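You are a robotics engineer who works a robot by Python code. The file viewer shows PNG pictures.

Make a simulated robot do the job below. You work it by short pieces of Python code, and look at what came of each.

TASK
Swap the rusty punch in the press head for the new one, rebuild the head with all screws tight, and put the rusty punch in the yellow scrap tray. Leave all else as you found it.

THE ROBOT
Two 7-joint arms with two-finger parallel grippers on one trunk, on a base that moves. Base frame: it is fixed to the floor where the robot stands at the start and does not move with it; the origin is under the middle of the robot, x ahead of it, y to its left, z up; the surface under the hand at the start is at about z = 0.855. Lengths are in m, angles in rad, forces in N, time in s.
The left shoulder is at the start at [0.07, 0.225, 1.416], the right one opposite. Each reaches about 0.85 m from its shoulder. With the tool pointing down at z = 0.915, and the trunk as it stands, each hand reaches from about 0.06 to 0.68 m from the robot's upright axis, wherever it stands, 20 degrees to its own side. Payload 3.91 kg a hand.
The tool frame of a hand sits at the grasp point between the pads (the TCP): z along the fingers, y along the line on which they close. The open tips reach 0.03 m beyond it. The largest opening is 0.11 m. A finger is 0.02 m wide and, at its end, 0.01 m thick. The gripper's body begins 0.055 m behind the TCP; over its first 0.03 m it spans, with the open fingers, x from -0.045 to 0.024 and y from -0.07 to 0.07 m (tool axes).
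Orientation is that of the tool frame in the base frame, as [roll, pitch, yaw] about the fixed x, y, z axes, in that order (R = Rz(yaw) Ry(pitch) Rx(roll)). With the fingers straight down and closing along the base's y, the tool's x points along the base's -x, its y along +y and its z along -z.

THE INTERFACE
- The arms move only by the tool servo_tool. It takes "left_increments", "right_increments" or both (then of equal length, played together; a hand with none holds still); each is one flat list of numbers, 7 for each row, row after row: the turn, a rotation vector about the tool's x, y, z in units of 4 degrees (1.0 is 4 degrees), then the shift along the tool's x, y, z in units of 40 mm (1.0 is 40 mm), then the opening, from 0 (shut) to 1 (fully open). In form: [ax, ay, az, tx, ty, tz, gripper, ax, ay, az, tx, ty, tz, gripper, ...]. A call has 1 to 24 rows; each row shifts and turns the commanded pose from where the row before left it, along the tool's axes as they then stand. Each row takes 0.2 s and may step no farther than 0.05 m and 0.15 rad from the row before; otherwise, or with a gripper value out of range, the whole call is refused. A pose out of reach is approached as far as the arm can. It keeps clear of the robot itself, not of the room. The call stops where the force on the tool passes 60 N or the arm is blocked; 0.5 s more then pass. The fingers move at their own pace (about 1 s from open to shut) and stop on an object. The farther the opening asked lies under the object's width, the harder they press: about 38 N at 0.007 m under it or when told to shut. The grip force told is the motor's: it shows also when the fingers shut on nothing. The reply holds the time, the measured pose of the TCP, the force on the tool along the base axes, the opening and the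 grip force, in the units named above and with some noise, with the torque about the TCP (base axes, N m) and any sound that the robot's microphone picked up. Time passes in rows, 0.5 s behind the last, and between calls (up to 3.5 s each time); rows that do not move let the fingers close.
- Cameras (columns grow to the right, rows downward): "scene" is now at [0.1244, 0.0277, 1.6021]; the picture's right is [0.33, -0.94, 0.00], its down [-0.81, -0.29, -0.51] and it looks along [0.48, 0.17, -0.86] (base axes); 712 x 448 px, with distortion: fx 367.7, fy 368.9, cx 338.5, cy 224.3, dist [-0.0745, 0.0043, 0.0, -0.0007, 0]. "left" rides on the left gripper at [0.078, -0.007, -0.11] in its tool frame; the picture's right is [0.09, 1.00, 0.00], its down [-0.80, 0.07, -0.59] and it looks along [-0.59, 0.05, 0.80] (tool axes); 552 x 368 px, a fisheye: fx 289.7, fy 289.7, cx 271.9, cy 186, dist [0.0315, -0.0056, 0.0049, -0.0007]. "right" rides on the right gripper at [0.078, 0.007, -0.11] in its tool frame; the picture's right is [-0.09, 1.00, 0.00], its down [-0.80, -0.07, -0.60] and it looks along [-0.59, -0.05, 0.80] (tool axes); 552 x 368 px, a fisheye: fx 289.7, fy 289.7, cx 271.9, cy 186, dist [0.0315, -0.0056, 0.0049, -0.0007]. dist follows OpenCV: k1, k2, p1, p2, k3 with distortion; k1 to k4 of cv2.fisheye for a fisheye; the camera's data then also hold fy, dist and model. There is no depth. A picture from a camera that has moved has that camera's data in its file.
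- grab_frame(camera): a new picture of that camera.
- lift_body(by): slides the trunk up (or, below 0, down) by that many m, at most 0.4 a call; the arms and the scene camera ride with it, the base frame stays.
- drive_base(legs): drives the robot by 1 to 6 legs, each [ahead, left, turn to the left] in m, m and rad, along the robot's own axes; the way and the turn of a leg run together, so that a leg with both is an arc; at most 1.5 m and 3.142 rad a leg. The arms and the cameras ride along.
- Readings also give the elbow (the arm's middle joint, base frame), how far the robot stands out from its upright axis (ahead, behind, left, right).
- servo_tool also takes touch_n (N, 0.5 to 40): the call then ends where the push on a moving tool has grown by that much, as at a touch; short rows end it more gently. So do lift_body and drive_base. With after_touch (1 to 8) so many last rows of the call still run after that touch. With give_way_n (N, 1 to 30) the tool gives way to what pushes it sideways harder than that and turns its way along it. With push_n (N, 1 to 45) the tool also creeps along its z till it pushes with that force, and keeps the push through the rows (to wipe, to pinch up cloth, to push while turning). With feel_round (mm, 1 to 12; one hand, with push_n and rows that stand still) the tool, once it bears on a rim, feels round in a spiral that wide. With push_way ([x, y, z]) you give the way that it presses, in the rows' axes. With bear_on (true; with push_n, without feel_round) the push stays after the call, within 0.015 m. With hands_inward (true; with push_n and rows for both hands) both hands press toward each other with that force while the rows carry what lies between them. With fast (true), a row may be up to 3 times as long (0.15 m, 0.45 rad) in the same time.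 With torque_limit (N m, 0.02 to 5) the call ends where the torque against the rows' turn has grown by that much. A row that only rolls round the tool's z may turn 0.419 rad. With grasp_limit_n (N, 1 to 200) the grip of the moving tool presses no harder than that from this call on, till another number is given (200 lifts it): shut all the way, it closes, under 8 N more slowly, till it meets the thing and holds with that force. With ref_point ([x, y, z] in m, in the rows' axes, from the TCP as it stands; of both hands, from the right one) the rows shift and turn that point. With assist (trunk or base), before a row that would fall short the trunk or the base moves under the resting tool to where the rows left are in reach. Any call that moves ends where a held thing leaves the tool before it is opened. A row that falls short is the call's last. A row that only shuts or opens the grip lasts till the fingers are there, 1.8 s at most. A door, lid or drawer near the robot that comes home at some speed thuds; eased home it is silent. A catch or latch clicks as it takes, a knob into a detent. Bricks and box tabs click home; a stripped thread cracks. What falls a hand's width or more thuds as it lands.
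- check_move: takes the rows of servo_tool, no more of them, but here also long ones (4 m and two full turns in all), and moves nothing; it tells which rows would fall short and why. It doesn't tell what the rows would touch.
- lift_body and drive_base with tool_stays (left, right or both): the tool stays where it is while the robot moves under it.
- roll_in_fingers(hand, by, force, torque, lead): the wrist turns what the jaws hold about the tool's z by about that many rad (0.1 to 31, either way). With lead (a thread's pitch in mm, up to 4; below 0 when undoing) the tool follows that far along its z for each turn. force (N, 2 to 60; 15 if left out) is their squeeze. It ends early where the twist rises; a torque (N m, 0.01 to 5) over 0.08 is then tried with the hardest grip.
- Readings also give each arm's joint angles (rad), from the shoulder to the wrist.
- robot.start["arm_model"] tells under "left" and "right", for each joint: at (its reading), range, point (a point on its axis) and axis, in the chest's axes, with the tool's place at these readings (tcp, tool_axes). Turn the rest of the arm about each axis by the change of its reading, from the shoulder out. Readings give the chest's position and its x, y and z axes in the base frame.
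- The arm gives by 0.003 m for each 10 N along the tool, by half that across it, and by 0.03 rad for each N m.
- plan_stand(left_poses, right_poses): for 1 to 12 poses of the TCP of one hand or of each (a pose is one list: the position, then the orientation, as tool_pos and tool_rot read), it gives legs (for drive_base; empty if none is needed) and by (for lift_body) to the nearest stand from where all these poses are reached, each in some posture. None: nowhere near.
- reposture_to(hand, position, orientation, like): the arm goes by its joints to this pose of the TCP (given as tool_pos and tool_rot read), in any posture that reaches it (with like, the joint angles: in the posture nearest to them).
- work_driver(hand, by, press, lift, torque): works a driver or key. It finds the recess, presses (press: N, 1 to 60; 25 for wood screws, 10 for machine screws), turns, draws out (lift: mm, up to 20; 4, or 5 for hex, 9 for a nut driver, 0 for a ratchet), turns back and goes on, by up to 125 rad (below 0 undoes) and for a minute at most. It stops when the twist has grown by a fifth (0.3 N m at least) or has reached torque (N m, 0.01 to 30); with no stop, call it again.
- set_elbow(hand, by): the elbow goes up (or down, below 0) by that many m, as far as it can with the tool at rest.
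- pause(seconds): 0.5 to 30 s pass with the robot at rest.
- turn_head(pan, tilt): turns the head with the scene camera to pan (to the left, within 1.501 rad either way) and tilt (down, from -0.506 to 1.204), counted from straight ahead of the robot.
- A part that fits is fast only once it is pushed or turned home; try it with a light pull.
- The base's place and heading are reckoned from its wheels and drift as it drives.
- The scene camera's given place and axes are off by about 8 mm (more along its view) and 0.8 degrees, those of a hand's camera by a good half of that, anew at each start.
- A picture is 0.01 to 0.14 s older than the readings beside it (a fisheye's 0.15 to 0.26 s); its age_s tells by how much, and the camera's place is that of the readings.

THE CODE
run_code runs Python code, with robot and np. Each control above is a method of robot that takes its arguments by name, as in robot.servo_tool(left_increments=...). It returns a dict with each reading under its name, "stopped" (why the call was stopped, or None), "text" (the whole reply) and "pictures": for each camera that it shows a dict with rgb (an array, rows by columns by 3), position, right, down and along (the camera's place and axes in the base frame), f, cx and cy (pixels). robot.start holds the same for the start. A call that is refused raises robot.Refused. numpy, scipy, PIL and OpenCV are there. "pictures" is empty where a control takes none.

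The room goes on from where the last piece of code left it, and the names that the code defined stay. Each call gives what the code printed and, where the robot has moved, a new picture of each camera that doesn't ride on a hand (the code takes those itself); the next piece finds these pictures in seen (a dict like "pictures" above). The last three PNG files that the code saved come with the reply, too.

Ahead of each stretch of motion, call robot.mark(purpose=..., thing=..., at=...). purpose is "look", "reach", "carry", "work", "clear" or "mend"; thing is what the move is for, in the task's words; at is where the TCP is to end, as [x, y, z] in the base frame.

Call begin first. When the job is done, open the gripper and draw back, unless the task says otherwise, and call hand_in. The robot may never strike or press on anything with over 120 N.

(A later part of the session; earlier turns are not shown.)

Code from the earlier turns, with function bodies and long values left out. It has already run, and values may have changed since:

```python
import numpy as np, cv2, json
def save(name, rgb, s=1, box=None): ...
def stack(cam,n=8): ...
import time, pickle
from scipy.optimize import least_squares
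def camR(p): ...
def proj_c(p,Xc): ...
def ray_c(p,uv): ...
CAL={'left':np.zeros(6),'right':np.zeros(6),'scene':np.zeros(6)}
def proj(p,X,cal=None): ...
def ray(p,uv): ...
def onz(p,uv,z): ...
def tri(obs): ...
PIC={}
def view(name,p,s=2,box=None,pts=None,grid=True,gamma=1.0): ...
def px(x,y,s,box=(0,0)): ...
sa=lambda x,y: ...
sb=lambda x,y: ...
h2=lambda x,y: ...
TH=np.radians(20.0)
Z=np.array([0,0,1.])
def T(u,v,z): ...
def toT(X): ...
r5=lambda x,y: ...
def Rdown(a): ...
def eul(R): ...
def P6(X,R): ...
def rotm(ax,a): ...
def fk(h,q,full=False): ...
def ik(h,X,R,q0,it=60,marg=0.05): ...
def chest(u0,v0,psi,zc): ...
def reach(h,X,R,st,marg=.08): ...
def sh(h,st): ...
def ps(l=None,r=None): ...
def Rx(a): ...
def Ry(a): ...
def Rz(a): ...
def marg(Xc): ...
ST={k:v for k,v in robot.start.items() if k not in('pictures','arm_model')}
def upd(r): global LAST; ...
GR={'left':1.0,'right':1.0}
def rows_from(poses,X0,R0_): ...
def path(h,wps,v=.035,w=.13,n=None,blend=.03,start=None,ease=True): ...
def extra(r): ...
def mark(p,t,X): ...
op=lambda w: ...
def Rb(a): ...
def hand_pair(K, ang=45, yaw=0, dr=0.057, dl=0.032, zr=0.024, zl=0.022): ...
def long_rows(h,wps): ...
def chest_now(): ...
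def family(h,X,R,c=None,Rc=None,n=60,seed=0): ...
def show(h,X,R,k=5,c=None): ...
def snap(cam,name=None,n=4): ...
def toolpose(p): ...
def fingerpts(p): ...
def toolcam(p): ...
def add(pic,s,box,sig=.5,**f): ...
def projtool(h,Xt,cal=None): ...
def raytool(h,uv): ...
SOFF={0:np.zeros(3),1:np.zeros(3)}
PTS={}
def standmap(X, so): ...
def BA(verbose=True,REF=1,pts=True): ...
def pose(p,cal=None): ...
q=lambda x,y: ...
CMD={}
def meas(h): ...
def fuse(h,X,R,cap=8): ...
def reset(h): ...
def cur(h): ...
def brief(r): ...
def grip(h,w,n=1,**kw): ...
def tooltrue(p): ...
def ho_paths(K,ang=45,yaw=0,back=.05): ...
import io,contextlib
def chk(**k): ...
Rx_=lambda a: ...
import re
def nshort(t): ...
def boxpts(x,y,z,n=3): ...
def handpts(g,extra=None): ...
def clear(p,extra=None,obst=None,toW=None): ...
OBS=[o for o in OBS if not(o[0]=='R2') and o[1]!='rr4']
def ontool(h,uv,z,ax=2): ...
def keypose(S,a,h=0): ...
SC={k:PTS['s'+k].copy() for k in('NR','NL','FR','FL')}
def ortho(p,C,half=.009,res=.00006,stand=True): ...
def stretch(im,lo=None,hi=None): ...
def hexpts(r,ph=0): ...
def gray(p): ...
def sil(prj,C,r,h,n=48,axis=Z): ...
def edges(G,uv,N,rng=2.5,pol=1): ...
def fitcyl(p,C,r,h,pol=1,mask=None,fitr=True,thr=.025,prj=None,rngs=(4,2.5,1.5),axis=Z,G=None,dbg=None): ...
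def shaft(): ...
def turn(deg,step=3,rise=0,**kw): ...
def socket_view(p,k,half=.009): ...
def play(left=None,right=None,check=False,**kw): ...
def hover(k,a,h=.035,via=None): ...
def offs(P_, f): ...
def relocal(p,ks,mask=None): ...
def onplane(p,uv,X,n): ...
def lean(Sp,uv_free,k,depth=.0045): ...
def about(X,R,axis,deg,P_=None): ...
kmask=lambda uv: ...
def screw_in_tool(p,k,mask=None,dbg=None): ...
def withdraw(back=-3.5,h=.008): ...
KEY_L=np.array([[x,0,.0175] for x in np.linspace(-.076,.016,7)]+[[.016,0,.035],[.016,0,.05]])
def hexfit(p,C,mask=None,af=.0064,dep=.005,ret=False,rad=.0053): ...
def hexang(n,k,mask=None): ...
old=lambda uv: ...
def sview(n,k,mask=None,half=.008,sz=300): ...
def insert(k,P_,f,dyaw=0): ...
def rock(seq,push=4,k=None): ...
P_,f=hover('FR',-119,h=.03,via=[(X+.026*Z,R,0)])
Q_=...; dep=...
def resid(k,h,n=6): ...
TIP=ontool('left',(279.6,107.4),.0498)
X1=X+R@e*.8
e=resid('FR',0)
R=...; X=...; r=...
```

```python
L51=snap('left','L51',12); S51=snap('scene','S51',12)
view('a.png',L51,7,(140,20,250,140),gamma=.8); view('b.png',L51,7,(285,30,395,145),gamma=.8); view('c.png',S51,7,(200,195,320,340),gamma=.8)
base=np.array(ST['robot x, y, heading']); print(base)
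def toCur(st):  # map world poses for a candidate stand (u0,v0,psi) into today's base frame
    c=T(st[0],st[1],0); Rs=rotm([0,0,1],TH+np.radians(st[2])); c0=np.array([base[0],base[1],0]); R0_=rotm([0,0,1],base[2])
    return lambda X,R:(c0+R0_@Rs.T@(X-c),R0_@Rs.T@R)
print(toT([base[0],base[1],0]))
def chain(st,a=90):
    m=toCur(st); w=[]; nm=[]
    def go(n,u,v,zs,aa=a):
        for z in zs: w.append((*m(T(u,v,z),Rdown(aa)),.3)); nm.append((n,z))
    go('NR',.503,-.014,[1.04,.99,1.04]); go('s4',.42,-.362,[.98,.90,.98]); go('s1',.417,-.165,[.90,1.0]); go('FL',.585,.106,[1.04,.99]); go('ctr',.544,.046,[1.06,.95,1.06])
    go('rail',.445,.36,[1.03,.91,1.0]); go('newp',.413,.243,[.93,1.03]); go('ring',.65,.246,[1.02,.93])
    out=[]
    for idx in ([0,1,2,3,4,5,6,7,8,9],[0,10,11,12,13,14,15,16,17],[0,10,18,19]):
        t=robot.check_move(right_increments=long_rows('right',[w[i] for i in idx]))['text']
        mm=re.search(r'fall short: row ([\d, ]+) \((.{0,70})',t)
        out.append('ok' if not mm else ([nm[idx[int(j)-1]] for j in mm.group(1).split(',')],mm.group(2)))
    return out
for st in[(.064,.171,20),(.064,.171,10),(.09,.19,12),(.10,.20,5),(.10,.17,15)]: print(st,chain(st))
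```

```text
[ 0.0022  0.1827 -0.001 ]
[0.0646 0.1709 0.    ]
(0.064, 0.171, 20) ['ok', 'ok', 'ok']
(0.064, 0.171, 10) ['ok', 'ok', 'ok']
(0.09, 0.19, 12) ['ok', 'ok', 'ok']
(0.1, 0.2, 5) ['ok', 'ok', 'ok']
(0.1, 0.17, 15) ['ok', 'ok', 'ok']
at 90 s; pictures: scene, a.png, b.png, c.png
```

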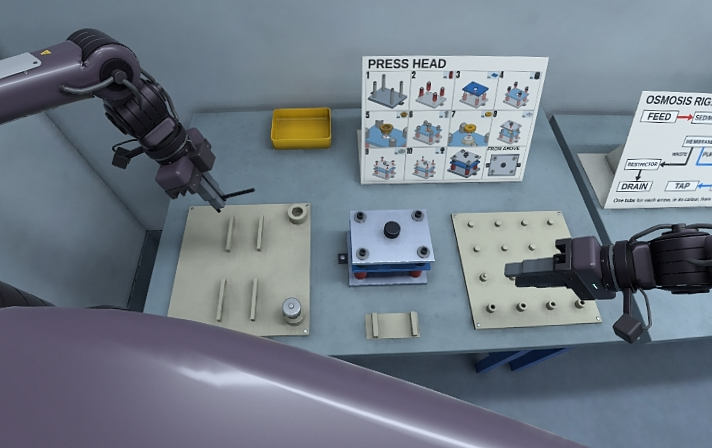

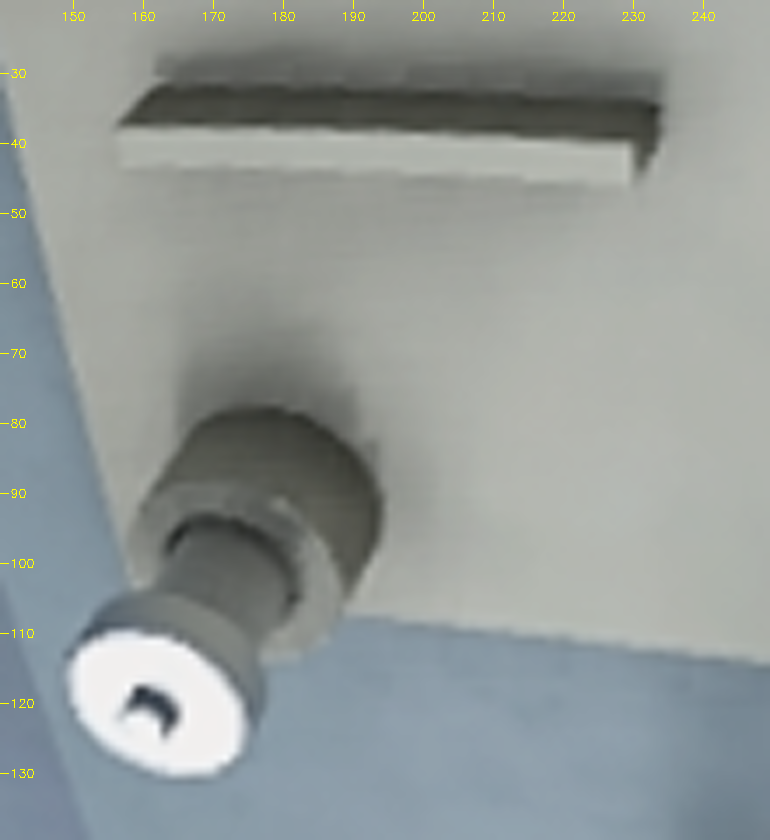

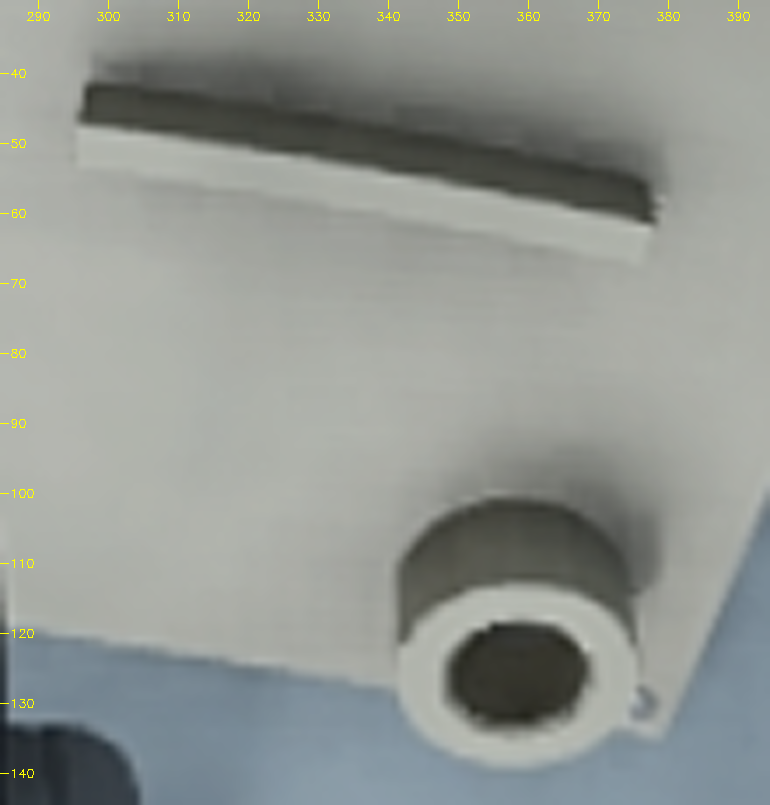

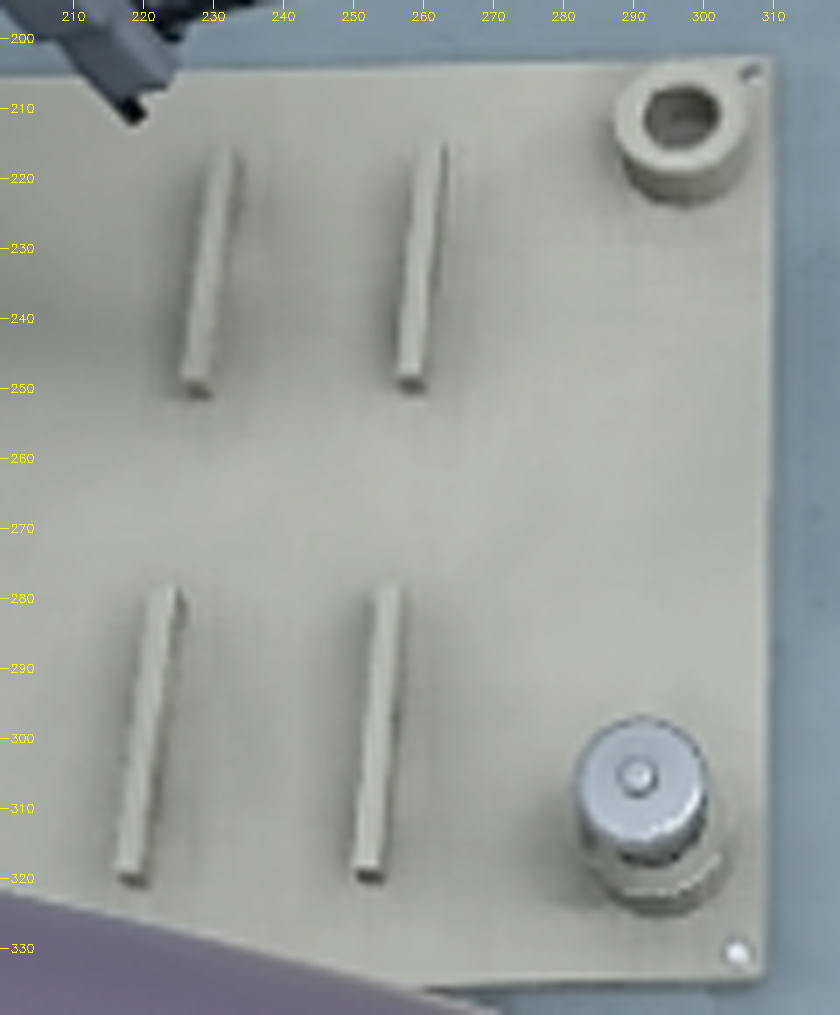

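```python
add('L51',7,(140,20),newp=(141,724),ptop=(158,702),rN1=(118,146),rN2=(633,163))
add('L51',7,(285,30),ring=(518,675),mLFR=(643,706),rF1=(78,145),rF2=(648,244))
add('L51',2,(0,0),.8,kNL=(341,306),kFL=(393,312))
add('S51',7,(200,195),.6,ring=(682,117),mLFR=(751,72),mLNR=(737,952),newp=(637,774),ptop=(641,783),rN1=(369,868),rN2=(391,584),rF1=(410,374),rF2=(433,143),rN3=(131,868),rN4=(164,588))
add('L9',4,(110,0),mRNL=(474,678),mRFL=(1282,386),pNR=(646,372),pFR=(1244,161),kFR=(374,278))
for n,k,m in(('L9','NR',old),('L9','FR',None),('L14','NR',old),('L14','FR',None),('L28','FL',old),('L28','NL',None),('L40','NL',kmask),('L40','FL',None),('L40','FR',None),('L44','FR',kmask),('L44','NR',None),('R9','NR',None),('R9','NL',None),('S51','NR',None),('S51','NL',None),('S51','FR',None),('S51','FL',None)):
    f=fitcyl(PIC[n],SC[k],.0064,.008,mask=m,fitr=False)
    if f and f[3]<.25: OBS.append((n,'s'+k,proj(PIC[n],f[0])[0],.3 if n[0]!='S' else .5))
add('L14',2.5,(0,0),.6,mRNL=(408,323),mRFL=(940,393),s1=(465,403),s2=(468,508),pNR=(632,205),pFR=(1012,272))
add('L40',2.5,(0,0),.6,mLNR=(299,48),tabL=(745,30),pNL=(600,187),kNL=(417,297),kFL=(510,247))
add('R9',2.5,(0,0),.6,mRNL=(314,180),s1=(303,292),s2=(185,399),s3=(77,510),tabR=(578,331),kFR=(548,95))
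for k in('newp',): PTS.pop(k)
BA()
for k in SC: SC[k]=PTS['s'+k].copy()
print('rN3',toT(onz(S51,px(131,868,7,(200,195)),PTS['rN1'][2])),toT(onz(S51,px(164,588,7,(200,195)),PTS['rN1'][2])))
print('punch head',fitcyl(S51,PTS['ptop'],.015,0,pol=0)[1:], 'ring hole',fitcyl(L51,PTS['ring'],.011,0)[1:],'ring',fitcyl(L51,PTS['ring'],.018,0,pol=0)[1:],'ptop',fitcyl(L51,PTS['ptop'],.015,0,pol=-1)[1:])
print('knob',fitcyl(PIC['L40'],PTS['knob'],.0145,.014),fitcyl(PIC['R1'],PTS['knob'],.0145,.014))
```

```text
left [ 0.32 -0.07 -0.3 ] [-2.   1.1  6.7] sd [0.09 0.08 0.08] [0.3 0.5 0.7]
right [-0.71 -0.08 -0.29] [-7.2  1.9 -1. ] sd [0.08 0.09 0.08] [0.3 0.5 0.7]
scene [-0.1  -0.04  0.33] [-0.   0.7  1.1] sd [0.24 0.16 0.11] [2.2 3.2 1.6]
{0: array([ 0.0013, -0.0033, -0.001 ]), 1: array([0., 0., 0.])} [0.0092 0.0288]
L0 rms 0.26 [-0.  -0.2  0.   0.   0.3 -1. ] []
L1 rms 0.76 [-0.1 -0.4 -0.3 -0.2  0.5 -0.5] [('sFL', array([-0.7,  2.3]))]
L14 rms 0.83 [ 0.6 -0.2 -0.2 -2.  -0.   1.1] [('sNR', array([-0.1,  1.7])), ('pNR', array([-0.4, -2.3]))]
L28 rms 0.03 [-0.  -0.2 -0.  -0.5  0.1  0.1] []
L40 rms 0.18 [ 0.1  0.7 -0.3  1.2 -0.5 -0.2] []
L44 rms 0.18 [ 0.3 -0.4  0.4 -0.8 -0.8 -0.1] []
L51 rms 0.18 [ 0.1 -0.6 -0.3 -1.  -0.4  0.1] []
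L6 rms 0.26 [-0.3  0.7  0.7  2.3  1.1  0.5] []
L9 rms 0.23 [-0.3  0.2  0.2  0.4 -0.8  0. ] []
R0 rms 0.26 [ 0.1  0.4  0.4  0.2  0.7 -1. ] []
R1 rms 0.48 [-0.3 -0.7 -1.  -0.4 -0.1 -0.1] [('s4', array([-1.5,  0.8]))]
R3 rms 0.30 [-0.2 -0.7  0.4 -1.1 -0.3  0.5] []
R4 rms 0.22 [ 0.1 -0.4  0.2 -0.8 -0.6 -1.3] []
R6 rms 0.40 [ 0.6  0.9  0.2  0.5 -0.4 -1.4] [('bNL', array([ 1.3, -0.1]))]
R9 rms 0.25 [-0.2 -0.2 -0.4 -0.7  0.  -0. ] []
S0 rms 0.16 [ 0.3  0.3 -0.2  0.3 -0.2 -0.1] []
S1 rms 0.36 [-0.1 -0.3 -0.1 -0.2 -0.1 -0.1] []
S51 rms 0.18 [-0.3 -0.1  0.3 -0.1  0.3  0.2] []
fing [[0.3, -0.1], [0.7, 0.5], [0.1, -0.0], [-0.1, -0.4], [0.8, 0.1], [-0.2, 0.7], [0.5, 0.3], [0.3, -0.3], [1.0, -0.5], [-1.3, 0.0], [1.0, -0.1], [-2.1, 1.1], [-1.4, -0.6]]
bFL [0.6099 0.13   0.8597] [1.4 1.2 2.8]
bNL [0.477  0.1288 0.861 ] [0.4 0.5 1. ]
bNR [ 0.4793 -0.0395  0.861 ] [0.6 0.5 1.3]
kFL [0.4151 0.0989 0.8523] [0.5 0.5 1.1]
kFR [ 0.4162 -0.0102  0.8529] [0.4 0.4 1. ]
kL [0.3754 0.0911 0.8723] [0.5 0.8 1.4]
kNL [0.3642 0.0978 0.8527] [0.5 0.5 1. ]
kNR [ 0.3655 -0.011   0.8542] [0.5 0.5 2.4]
kS [0.4086 0.     0.8721] [0.4 0.4 1. ]
knob [0.5443 0.0459 0.9843] [0.5 0.5 0.8]
mLFL [0.6793 0.5075 0.8587] [1.  1.2 1. ]
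mLFR [0.6828 0.2248 0.8587] [0.8 0.7 1. ]
mLNR [0.3802 0.2206 0.8588] [0.7 0.7 1. ]
mRFL [ 0.6474 -0.1299  0.8587] [0.9 0.7 1. ]
mRNL [ 0.3853 -0.1335  0.8589] [0.5 0.6 0.9]
mRNR [ 0.3885 -0.3975  0.8587] [1.  1.4 1. ]
newp [0.4116 0.2427 0.9254] [0.7 0.8 1.2]
pFR [ 0.6019 -0.0314  0.9631] [4.1 0.9 7.5]
pNL [0.4843 0.1245 0.9571] [0.4 0.4 0.8]
pNR [ 0.4863 -0.0346  0.9571] [0.4 0.4 0.8]
ptop [0.4116 0.2423 0.9189] [0.8 1.2 1.4]
rF1 [0.5602 0.3287 0.8744] [0.8 1.  2. ]
rF2 [0.6484 0.3296 0.8727] [1.3 1.  2.3]
rN1 [0.4009 0.3264 0.8741] [0.9 1.1 1.7]
rN2 [0.4892 0.3279 0.8736] [0.8 1.1 1.8]
ring [0.65   0.2459 0.8822] [0.7 0.6 1. ]
rl1 [0.3661 0.0751 0.8656] [0.5 0.5 1.1]
rr1 [ 0.4136 -0.0036  0.869 ] [0.7 0.7 2.8]
rr2 [0.4143 0.0059 0.8667] [0.4 0.5 1.2]
rr3 [ 0.3671 -0.0037  0.8637] [0.5 0.5 2.5]
s1 [ 0.4174 -0.1651  0.8732] [0.6 0.6 1.1]
s2 [ 0.4184 -0.2304  0.8733] [0.7 0.8 1.1]
s3 [ 0.4191 -0.2958  0.8732] [0.8 1.  1.1]
s4 [ 0.4198 -0.3619  0.8732] [1.  1.3 1.2]
sFL [0.5854 0.106  0.9682] [0.4 0.4 0.8]
sFR [ 0.5871 -0.0136  0.9683] [0.5 0.4 0.8]
sNL [0.5016 0.1049 0.9684] [0.4 0.4 0.8]
sNR [ 0.5032 -0.0146  0.9685] [0.4 0.4 0.8]
tabL [0.5428 0.1422 0.8586] [0.6 0.5 1.4]
tabR [ 0.5455 -0.0509  0.8582] [1.5 0.7 2.2]
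rN3 [0.4015 0.3955 0.8741] [0.4881 0.3977 0.8741]
punch head (np.float64(0.016246098012522175), 44, 0.08366002001871753) ring hole (np.float64(0.012611387205652334), 48, 0.1250956765842663) ring (np.float64(0.01260559164405741), 48, 0.11942766426284333) ptop (np.float64(0.01698609061115504), 48, 0.11382108285781706)
knob (array([0.4954, 0.2301, 0.9843]), np.float64(0.015543945231227931), 50, 0.1063074144968236) (array([0.4955, 0.2292, 0.9843]), np.float64(0.015564811760017342), 50, 0.12539058347901513)
at 90 s; pictures: none, as the robot has not moved
```

```python
mark('reach','screw',SC['NR']+.05*Z)
b0=np.array(ST['robot x, y, heading']); c0={h:cur(h) for h in CMD}
r=upd(robot.drive_base(legs=[[0,0,float(np.radians(38))]])); print(r['stopped'],ST['robot x, y, heading'])
r=upd(robot.turn_head(pan=-0.42,tilt=1.033))
STAND=2; SOFF[2]=np.zeros(3)
for h in CMD: reset(h)
print(brief(r))
S52=snap('scene','S52',8); R52=snap('right','R52',8); L52=snap('left','L52',2)
fuse('right',*toolcam(R52)); fuse('left',*toolcam(L52))
allp=np.array([PTS[k] for k in PTS])
view('a.png',S52,2,pts=proj(S52,allp)); view('r.png',R52,2.5,pts=proj(R52,allp))
```

```text
None [0.0054, 0.1788, 0.65]
t=93.8 stopped=None
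 l T[0.3401 0.6372 1.0798] err[0. 0. 0.]/[0. 0. 0.] yaw -51.6 z[ 0.101 -0.326 -0.94 ] F[-0.3 -0.3  0.4] M[-0.02  0.02 -0.02] op 0.0047 gf 38
 r T[0.5196 0.1244 1.0905] err[0. 0. 0.]/[0. 0. 0.] yaw 20.9 z[-0.211  0.675 -0.707] F[0.1 0.8 0.1] M[-0.01 -0.04  0.05] op 0.0295 gf 0
at 94 s; pictures: scene, a.png, r.png
```

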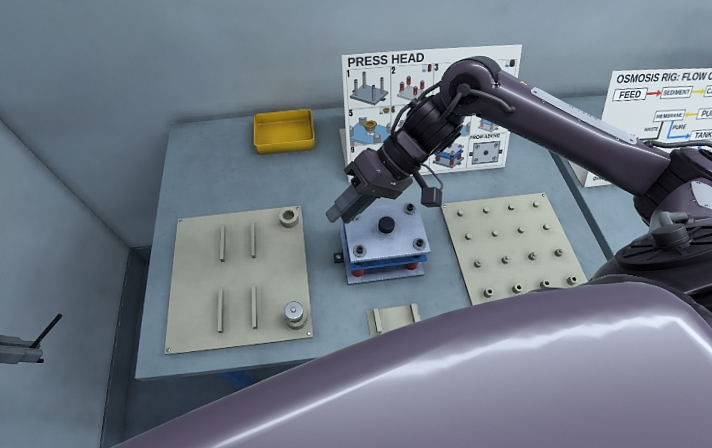

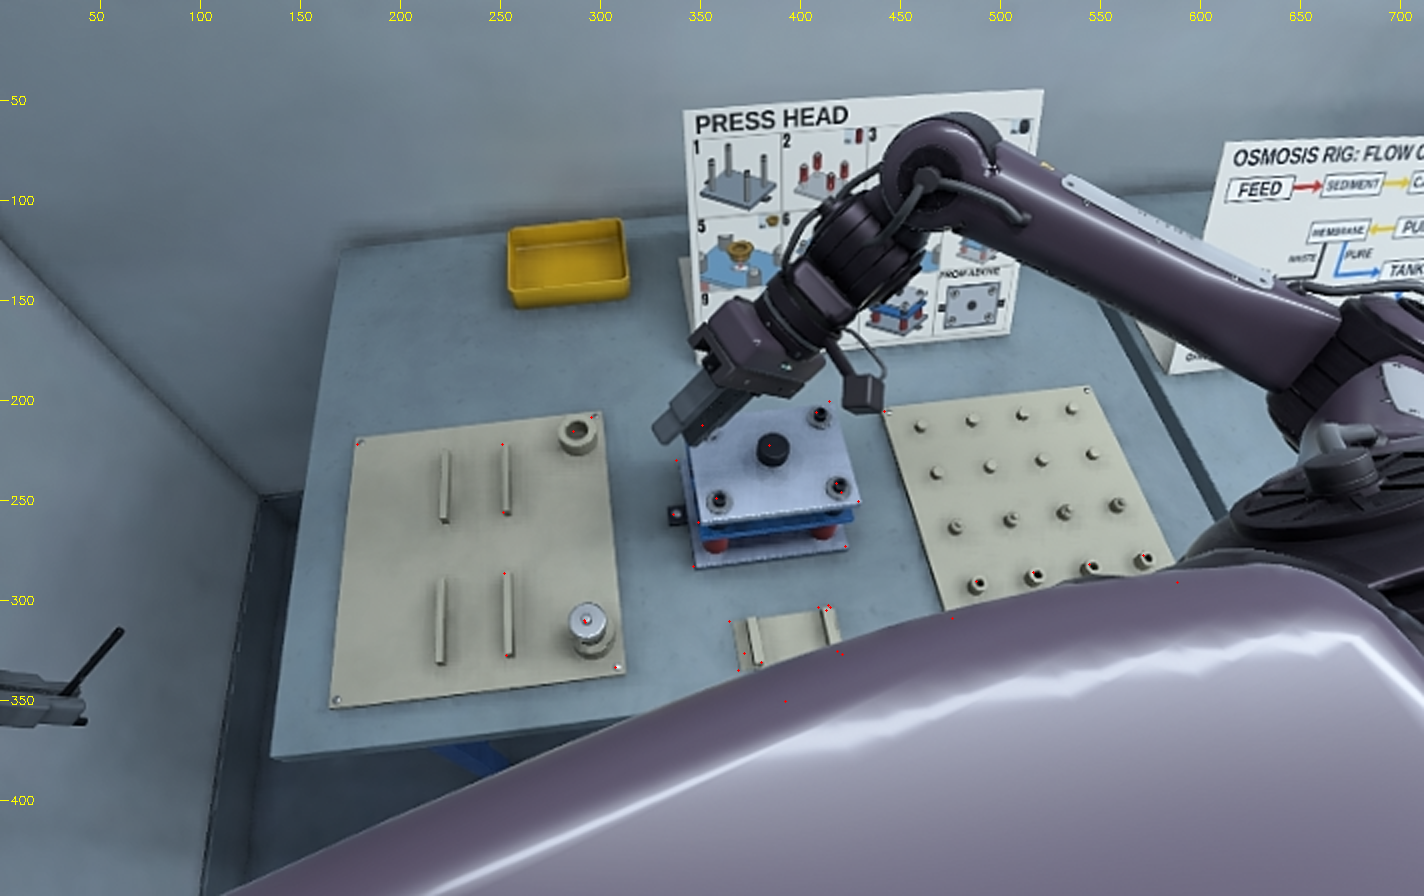

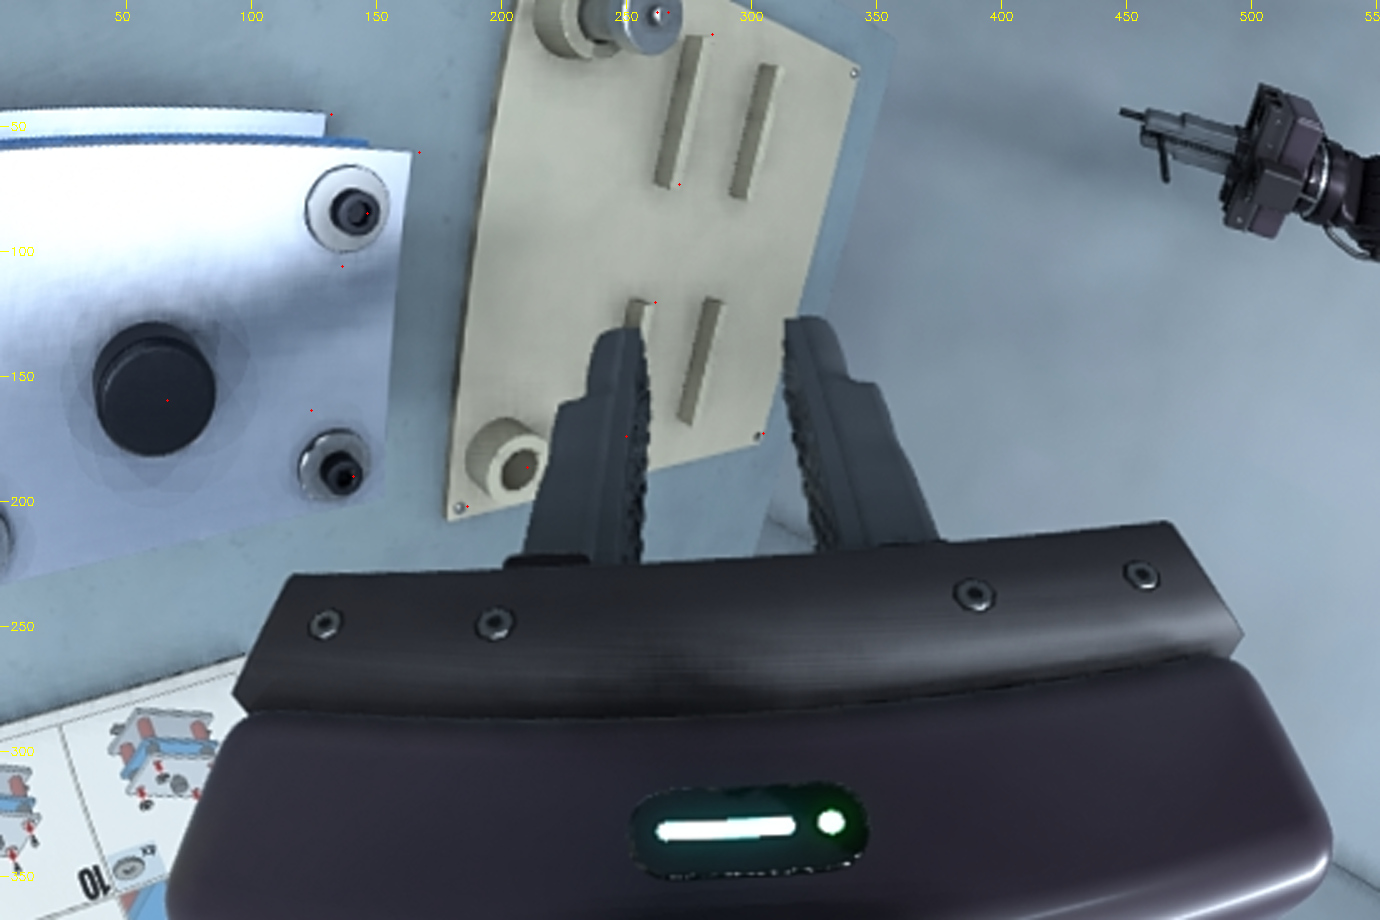

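```python
add('R52',2.5,(0,0),.6,sNL=(357,214),sFL=(343,477),knob=(155,400),pNL=(412,153),bNL=(325,114),mLFR=(459,508),ring=(519,468),mLFL=(757,436),mLNL=(854,73),newp=(665,14))
add('S52',2,(0,0),.7,mLFL=(360,442),mLFR=(594,416),mLNR=(618,667),mLNL=(337,700),ring=(576,430),newp=(587,619),tabL=(676,515),sNL=(719,497),sNR=(840,485),sFR=(821,412),knob=(773,447),mRFL=(887,411),s1=(979,583),s2=(1036,575))
with contextlib.redirect_stdout(io.StringIO()) as f_: BA(pts=False)
print('\n'.join(l for l in f_.getvalue().split('\n') if l[:3] in('R52','S52','{0:','lef','rig','sce')))
W=lambda k:standmap(PTS[k],SOFF[STAND])[0]
for k in SC: SC[k]=PTS['s'+k].copy()
AY=110  # working yaw of the right hand (bench frame)
FZ=.0292 # fingertip beyond TCP
zg=W('sNL')[2]-.007+FZ
Xg=np.r_[W('sNL')[:2],zg+.03]
p=path('right',[(Xg,Rdown(AY),op(.024))],v=.03,w=.125)
ok,t=chk(right=p); print(t,clear(p))
if ok:
    mark('reach','screw',Xg-.03*Z); r=play(right=p); print(ST['right_joint angles'])
    R53=snap('right','R53',8); view('r.png',R53,2.5,pts=proj(R53,np.array([W(k) for k in PTS])))
```

```text
left [ 0.34 -0.05 -0.33] [-2.   1.1  6.8] sd [0.09 0.08 0.08] [0.3 0.5 0.6]
right [-0.73 -0.05 -0.31] [-7.3  1.9 -1. ] sd [0.08 0.08 0.08] [0.3 0.5 0.7]
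scene [-0.17  0.03  0.32] [-1.2 -0.5  1.5] sd [0.2  0.14 0.09] [1.9 2.8 1.5]
{0: array([ 0.0013, -0.0032, -0.0009]), 2: array([ 0.0007, -0.0031, -0.0077]), 1: array([0., 0., 0.])} [0.0092 0.0289]
R52 rms 0.26 [-0.2  0.6 -0.4  0.2 -0.  -0.5] []
S52 rms 0.33 [ 0.2 -0.1  0.2 -0.2 -0.2  0.1] []
check 16 rows: every row is in reach {'head': (0.023, 15), 'knob': (0.038, 15)}
t=97.9 stopped=None
 l T[0.3399 0.6376 1.0797] err[-0.  -0.   0.7]/[ 0. -0. -0.] yaw -51.6 z[ 0.101 -0.326 -0.94 ] F[0.5 0.1 0.1] M[-0.03 -0.01 -0.02] op 0.0047 gf 38
 r T[0.502  0.1011 1.021 ] err[ 0.2 -1.   0.4]/[-0.  0. -0.] yaw 110.0 z[-0.001 -0.    -1.   ] F[ 0.1 -0.7 -0.9] M[-0.04 -0.01 -0.01] op 0.0247 gf 0 {"right joints allow a turn about the tool's z of": [2.094, -4.189]}
[1.321, 0.88, -1.724, 1.93, -1.297, -0.271, 0.976]
at 98 s; pictures: scene, r.png
```

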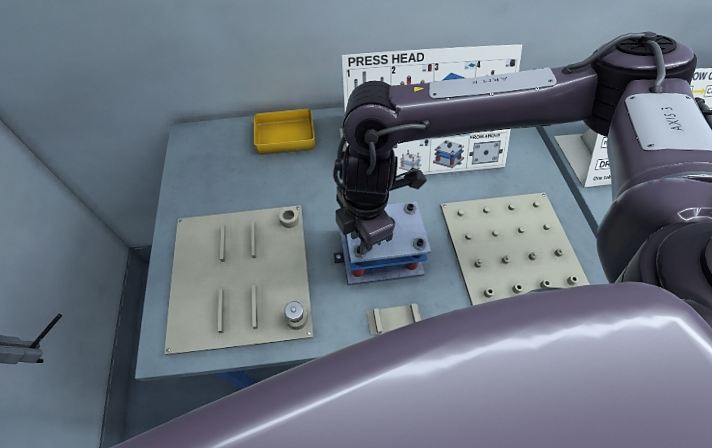

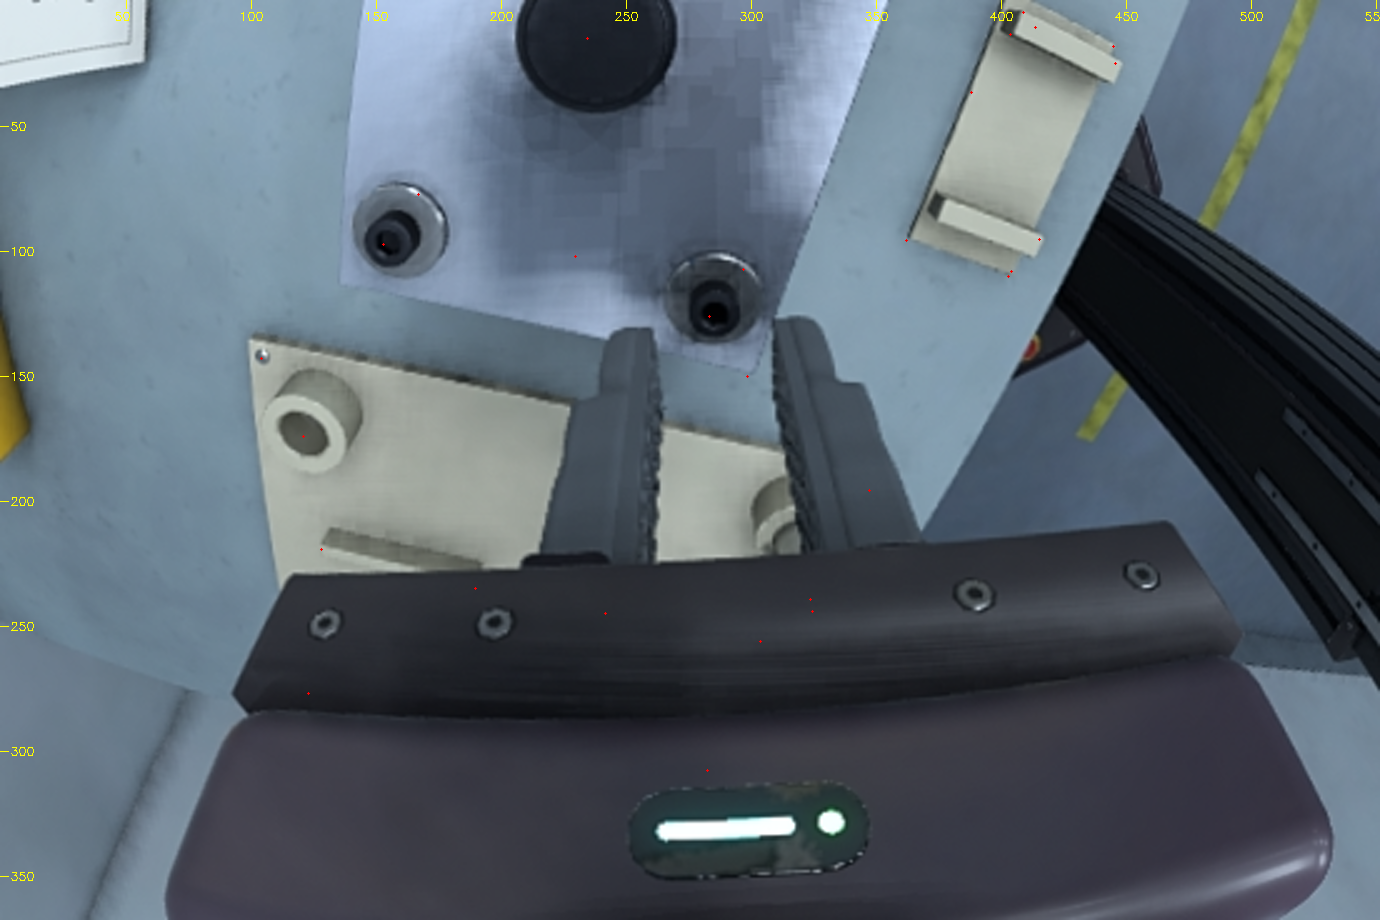

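```python
CYL={'sNL':(.0064,.008,1),'sNR':(.0064,.008,1),'sFL':(.0064,.008,1),'sFR':(.0064,.008,1),'knob':(.0155,.014,1),'ring':(.0126,0,1),
     's1':(.0045,0,1),'s2':(.0045,0,1),'s3':(.0045,0,1),'s4':(.0045,0,1)}
def handmask(p):
    h=p['cam']; w=p['ST'][h+'_opening']/2; M=np.zeros(p['rgb'].shape[:2],np.uint8)
    for s in(-1,1):
        for (y1,z0,z1) in((.012,.005,.0305),(.019,-.055,.008)):
            c=projtool(h,boxpts((-.0105,.0105),(s*(w+.0003),s*(w+y1)),(z0,z1),3)); cv2.fillConvexPoly(M,cv2.convexHull(c.round().astype(np.int32)),1)
    uu,vv=np.meshgrid(np.arange(M.shape[1]),np.arange(M.shape[0]))
    M[vv>(228-(uu-115)*.058 if h=='right' else 215+(uu-90)*.068)-3]=1
    M=cv2.dilate(M,np.ones((3,3),np.uint8))
    return lambda uv:M[np.clip(uv[:,1].round().astype(int),0,M.shape[0]-1),np.clip(uv[:,0].round().astype(int),0,M.shape[1]-1)]>0
def locate(p,keys,mask=None,verbose=True,minn=14,iters=2):
    """refine p['d'] from landmarks; returns the tool pose"""
    hm=handmask(p); mk=hm if mask is None else (lambda uv:hm(uv)|mask(uv)); G=gray(p); p['d']=np.zeros(6); Wp=lambda k:standmap(PTS[k],SOFF[p['stand']])[0]
    for it in range(iters):
        ob=[]
        for k in keys:
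            uv=proj(p,Wp(k))[0]
            if not(0<uv[0]<552 and -10<uv[1]<240): continue
            r,h,pol=CYL[k]; f=fitcyl(p,Wp(k),r,h,pol=pol,mask=mk,G=G,rngs=(5,3,1.5) if it==0 else (2.5,1.5))
            if f and f[2]>=minn and f[3]<.25 and abs(f[1]-r)<.0007: ob.append((k,proj(p,f[0])[0],.25*np.sqrt(48/f[2])))
        if not ob: print('no landmarks'); return tooltrue(p)
        A=np.array([Wp(o[0]) for o in ob]); B=np.array([o[1] for o in ob]); sg=np.array([o[2] for o in ob])
        res=lambda d:np.r_[((proj(p,A,CAL[p['cam']]+d)-B)/sg[:,None]).ravel(),d/np.array([.001]*3+[.001]*3)]
        o=least_squares(res,p['d'],x_scale=.001,loss='soft_l1',f_scale=2); p['d']=o.x
    p['ob']=ob; X,R=tooltrue(p); sd=np.sqrt(np.diag(np.linalg.inv(o.jac.T@o.jac)))
    if verbose: print(' locate',[(k,(proj(p,Wp(k))[0]-uv).round(1).tolist()) for k,uv,s in ob],'TCP',toT(X),'vs cmd',(toT(X-cur(p['cam'])[0])*1e3).round(1),'vs read',(toT(X-toolpose(p)[0])*1e3).round(1))
    return X,R
def shot(keys,n=6,**k):
    nm='R%d'%len(PIC); p=snap('right',nm,n); p['name']=nm; X,R=locate(p,keys,**k); return p,X,R
HEADK=['sNL','sNR','sFL','sFR','knob','ring']
Xt,Rt=locate(R53,HEADK)
print(Rt.T@(W('sNL')-Xt))
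goal=W('sNL')+(FZ-.0066)*Z
X,R=cur('right'); Xg=X+(goal-Xt)
r=play(right=path('right',[(Xg+.012*Z,R,op(.022)),(Xg+.002*Z,)],v=.012),free=False)
p,Xt,Rt=shot(HEADK); print(Rt.T@(W('sNL')-Xt),(toT(goal-Xt)*1e3).round(1))
view('r.png',p,8,(235,100,335,190),gamma=.6)
```

```text
locate [('sNL', [0.0, 0.1]), ('sFL', [-0.0, -0.5]), ('knob', [-0.4, 0.1]), ('ring', [0.5, 0.6])] TCP [0.5024 0.1027 1.0202] vs cmd [ 0.6  0.9 -0.6] vs read [ 0.4  1.6 -0.8]
[0.0003 0.0007 0.0518]
t=99.2 stopped=None
 l T[0.34   0.6376 1.0797] err[ 0.1 -0.1  0.7]/[ 0. -0. -0.] yaw -51.6 z[ 0.101 -0.326 -0.94 ] F[ 0.4 -0.  -0.2] M[0.04 0.04 0.02] op 0.0047 gf 38
 r T[0.5019 0.1019 0.9922] err[ 0.8  0.6 -1.4]/[-0.2  0.1 -0. ] yaw 110.0 z[-0.002 -0.003 -1.   ] F[-0.4 -0.1  0.6] M[-0.03 -0.01 -0.01] op 0.0217 gf 0 {"right joints allow a turn about the tool's z of": [2.094, -4.189]}
 locate [('sNL', [0.2, 0.2]), ('sFL', [-0.0, -0.6]), ('knob', [-0.5, 0.0]), ('ring', [0.5, 0.5])] TCP [0.5022 0.1009 0.9946] vs cmd [ 1.  -0.4  1.1] vs read [ 0.3 -1.   2.4]
[-0.0013 -0.0001  0.0262] [-0.5  1.3 -3.6]
at 99 s; pictures: scene, r.png
```

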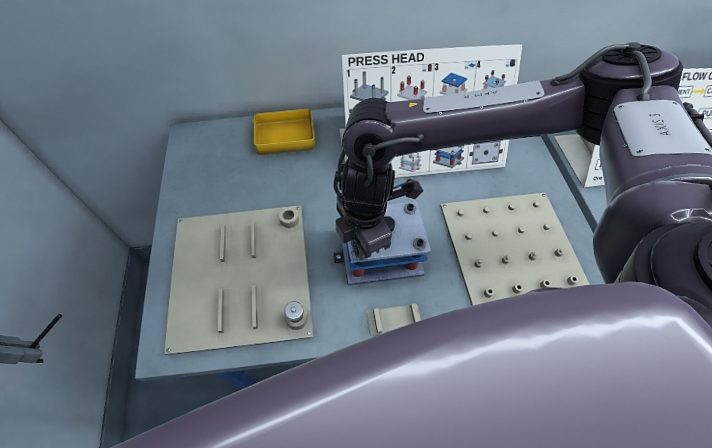

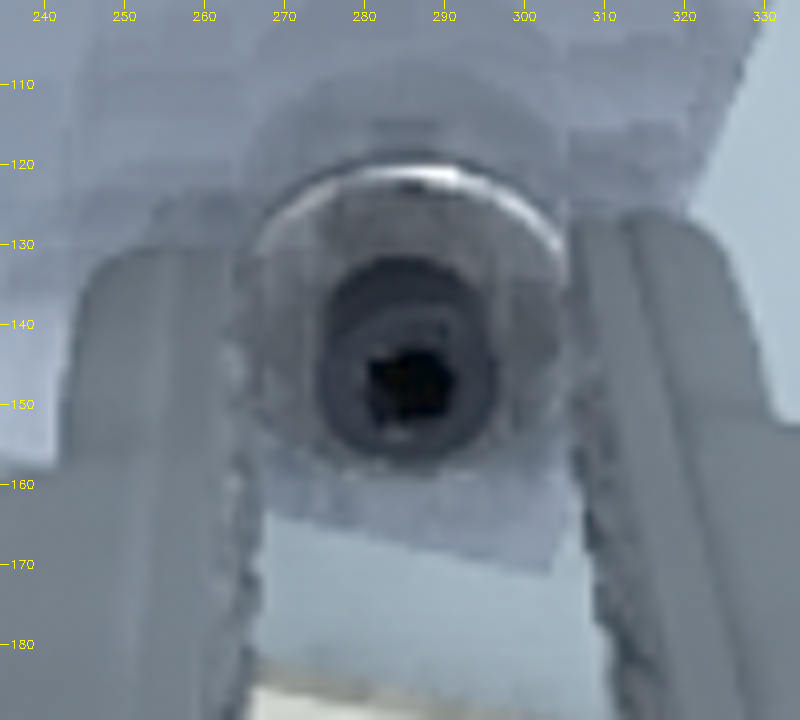

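```python
X,R=cur('right'); d=goal-Xt; X1=X+np.r_[d[:2],0]
r=play(right=[(X1-.001*i*Z,R,op(.018)) for i in range(0,9)],touch_n=3,free=False)
p,Xt,Rt=shot(HEADK); print(Rt.T@(W('sNL')-Xt),(toT(goal-Xt)*1e3).round(1))
view('r.png',p,8,(235,100,335,190),gamma=.6)
```

```text
t=100.6 stopped=stopped in row 5 (right hand): the force on the tool changed by as much as was asked; the commanded pose now lies on the row's line, as far along as the tool got
 l T[0.3399 0.6375 1.0797] err[ 0.  -0.2  0.7]/[ 0. -0. -0.] yaw -51.6 z[ 0.101 -0.326 -0.94 ] F[-0.3  0.6  0.8] M[-0.02 -0.02 -0.07] op 0.0047 gf 38
 r T[0.5013 0.1011 0.992 ] err[ 0.6 -1.4  6.4]/[-0.2  0.1  0.1] yaw 110.1 z[-0.002 -0.003 -1.   ] F[0.8 0.  0.9] M[-0.01 -0.02  0.  ] op 0.0176 gf 0 {"right joints allow a turn about the tool's z of": [2.094, -4.189], 'stopped in row 5 (right hand)': "the force on the tool changed by as much as was asked; the commanded pose now lies on the row's line, as far along as the tool got"}
 locate [('sNL', [0.2, 0.0]), ('sFL', [0.0, -0.5]), ('knob', [-0.4, 0.1]), ('ring', [0.2, 0.8])] TCP [0.5025 0.1014 0.9913] vs cmd [ 1.8 -1.1 -0.7] vs read [ 1.2  0.3 -0.7]
[-0.001   0.0004  0.0229] [-0.8  0.7 -0.3]
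at 101 s; pictures: scene, r.png
```

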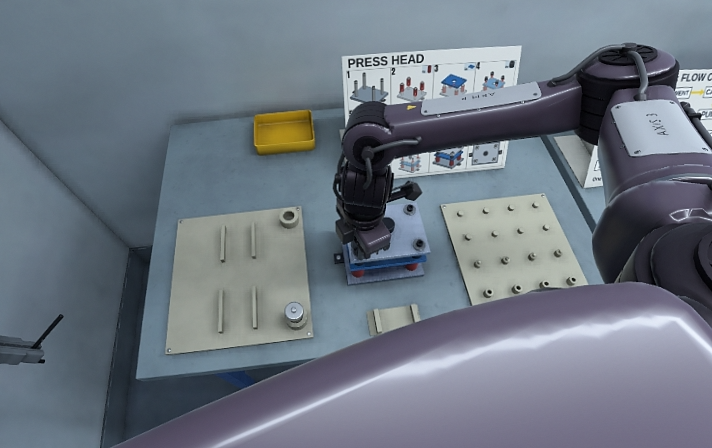

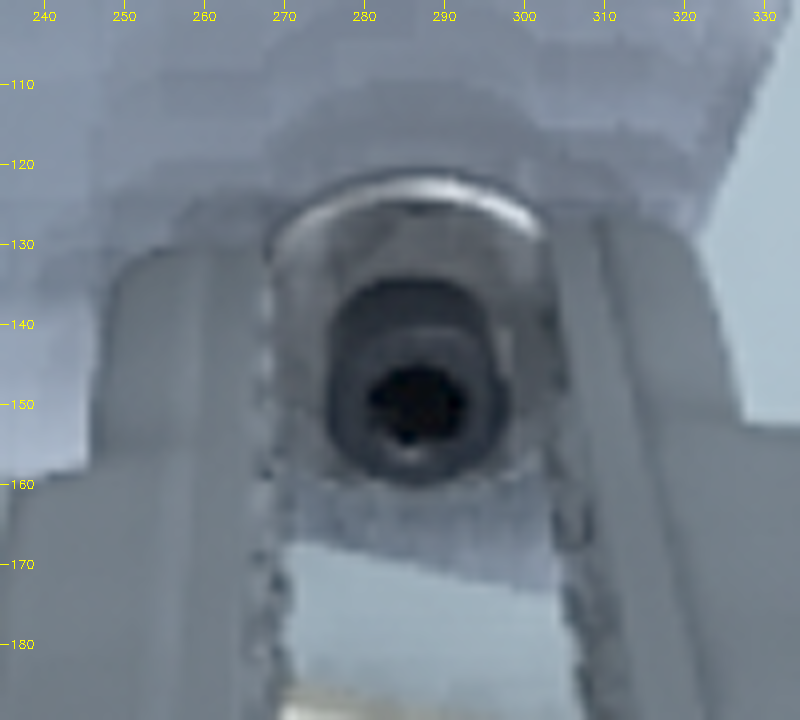

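```python
FZ=.0305
X,R=cur('right'); d=goal-Xt
mark('work','screw',X+.012*Z)
r=play(right=[(X+np.r_[d[:2],.0011],R,op(.018))]*2,free=False,quiet=True)
def roll(by,lead,force=25,torque=None):
    k=dict(hand='right',by=by,force=force,lead=lead)
    if torque: k['torque']=torque
    z0=meas('right')[0][2]; r=upd(robot.roll_in_fingers(**k)); reset('right'); GR['right']=op(ST['right_opening'])
    print(brief(r).split('\n')[0],brief(r).split('\n')[2],'dz %.4f'%(meas('right')[0][2]-z0),{a:b for a,b in extra(r).items() if 'allow' not in a}); return r
r=roll(-9.4,-1.25,force=25,torque=.3)
print(r['text'][-500:])
p,Xt,Rt=shot(['sNR','sFL','sFR','knob','ring']); view('r.png',p,8,(235,100,335,190),gamma=.6,pts=proj(p,W('sNL')+np.outer(np.arange(0,.011,.002),Z)))
```

```text
t=135.8 stopped=None  r T[0.501  0.1011 0.9945] err[0. 0. 0.]/[0. 0. 0.] yaw -71.4 z[ 0.006 -0.009 -1.   ] F[-0.3  0.3  0.5] M[ 0.01 -0.01 -0.03] op 0.0208 gf 0 dz 0.0020 {'left_mean force': [0.03, -0.12, -0.2], 'right_mean force': [0.2, 0.28, -0.66], 'fingers rolled': -9.407, 'strokes': 4}
ht_gripper_force: 0.1
right_joint angles: [1.258, 0.853, -1.742, 1.873, -1.239, -0.323, -2.182]
right_elbow: [0.4833, -0.0015, 1.3537]
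trunk travel left (down, up): [-0.916, 0.024]
robot x, y, heading: [0.0054, 0.1788, 0.65]
stands out: [0.477, 0.265, 0.585, 0.508]
chest position: [0.0042, 0.1868, 1.4212]
chest axes: [[0.7958, 0.6056, -0.0034], [-0.6056, 0.7958, -0.0008], [0.0022, 0.0027, 1.0]]
head pan, tilt: [-0.421, 1.033]
stops so far: 1, the hardest at 64 N
fingers rolled: -9.407
strokes: 4
 locate [('sFL', [0.0, -0.1]), ('ring', [0.0, 0.1])] TCP [0.5014 0.1029 0.9939] vs cmd [ 0.5  1.8 -0.6] vs read [ 0.5  1.8 -0.6]
at 136 s; pictures: scene, r.png
```

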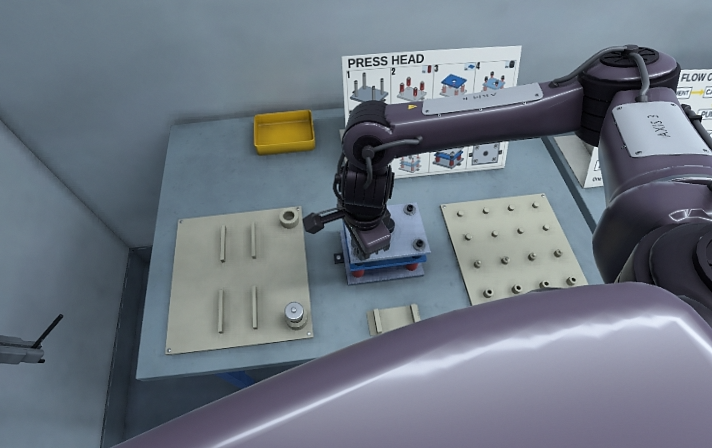

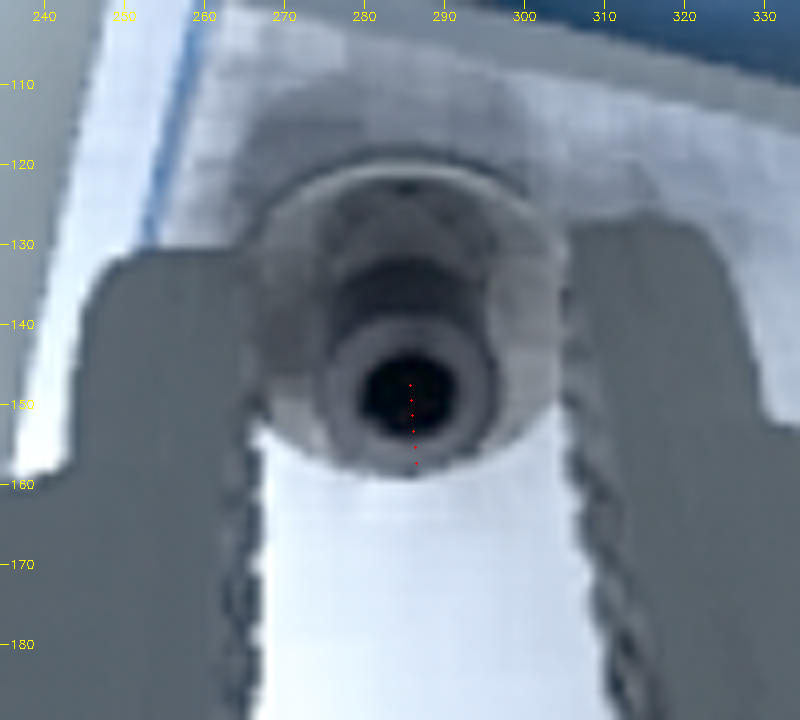

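```python
def rise(p,k,guess=0):
    """height of screw k above its seated place, taking its axis as known"""
    hm=handmask(p); C=standmap(PTS[k],SOFF[p['stand']])[0]
    f=fitcyl(p,C+guess*Z,.0064,.008,mask=hm,rngs=(4,2.5,1.5)); uv=proj(p,f[0])[0]
    o=least_squares(lambda h:proj(p,C+h[0]*Z)[0]-uv,[guess],x_scale=.001)
    X,R=tooltrue(p)
    w=fitcyl(p,C-.008*Z,.012,.003,pol=0,mask=lambda q:hm(q)|(q[:,1]>uv[1]-10),rngs=(2.5,1.5))
    print(' rise %.4f'%o.x[0],'res',o.fun.round(1),'fit',f[1:],'in tool',R.T@(C+o.x[0]*Z-X),'washer',None if w is None else (R.T@(w[0]-C)).round(4)); return o.x[0]
for n in('R57','R58','R59','R60'):
    if n in PIC: print(n); rise(PIC[n],'sNL')
print(list(PIC)[-5:])
```

```text
R57
 rise -0.0002 res [ 0.2 -0. ] fit (np.float64(0.006218409915445119), 48, 0.10471044879017383) in tool [-0.0013 -0.0001  0.0264] washer [ 0.0002 -0.0002  0.008 ]
R58
 rise -0.0000 res [ 0.2 -0. ] fit (np.float64(0.00619490485299201), 50, 0.12390722258241396) in tool [-0.001   0.0004  0.023 ] washer [-0.0053 -0.0007  0.008 ]
R59
 rise 0.0016 res [ 0.5 -0. ] fit (np.float64(0.006567888614003857), 41, 0.17917088848292473) in tool [-0.0005 -0.0001  0.0238] washer [-0.0008 -0.0002  0.008 ]
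['L52', 'R53', 'R57', 'R58', 'R59']
at 136 s; pictures: none, as the robot has not moved
```

```python
t0=time.time()
r=roll(-31,-1.25,force=25,torque=.3); print(time.time()-t0)
p,Xt,Rt=shot(['sNR','sFL','sFR','knob','ring']); h=rise(p,'sNL',Xt[2]-.0235-W('sNL')[2]); view('r.png',p,8,(235,100,335,190),gamma=.6)
```

```text
t=202.8 stopped=None  r T[0.5012 0.1018 1.0005] err[0. 0. 0.]/[0. 0. 0.] yaw -41.7 z[ 0.01  0.   -1.  ] F[ 0.   0.6 -0.2] M[ 0.01 -0.04  0.02] op 0.0206 gf 0 dz 0.0060 {'left_mean force': [0.12, 0.08, -0.17], 'right_mean force': [0.17, -0.12, -0.35], 'fingers rolled': -16.232, 'strokes': 6}
93.97984671592712
 locate [('ring', [0.1, -0.1])] TCP [0.5006 0.1029 1.0005] vs cmd [-0.6  1.  -0. ] vs read [-0.6  1.  -0. ]
 rise 0.0053 res [ 0.8 -0.1] fit (np.float64(0.006242532731393152), 50, 0.20997401648021968) in tool [-0.0011 -0.      0.0268] washer [ 0.0012 -0.0004  0.008 ]
at 203 s; pictures: scene, r.png
```

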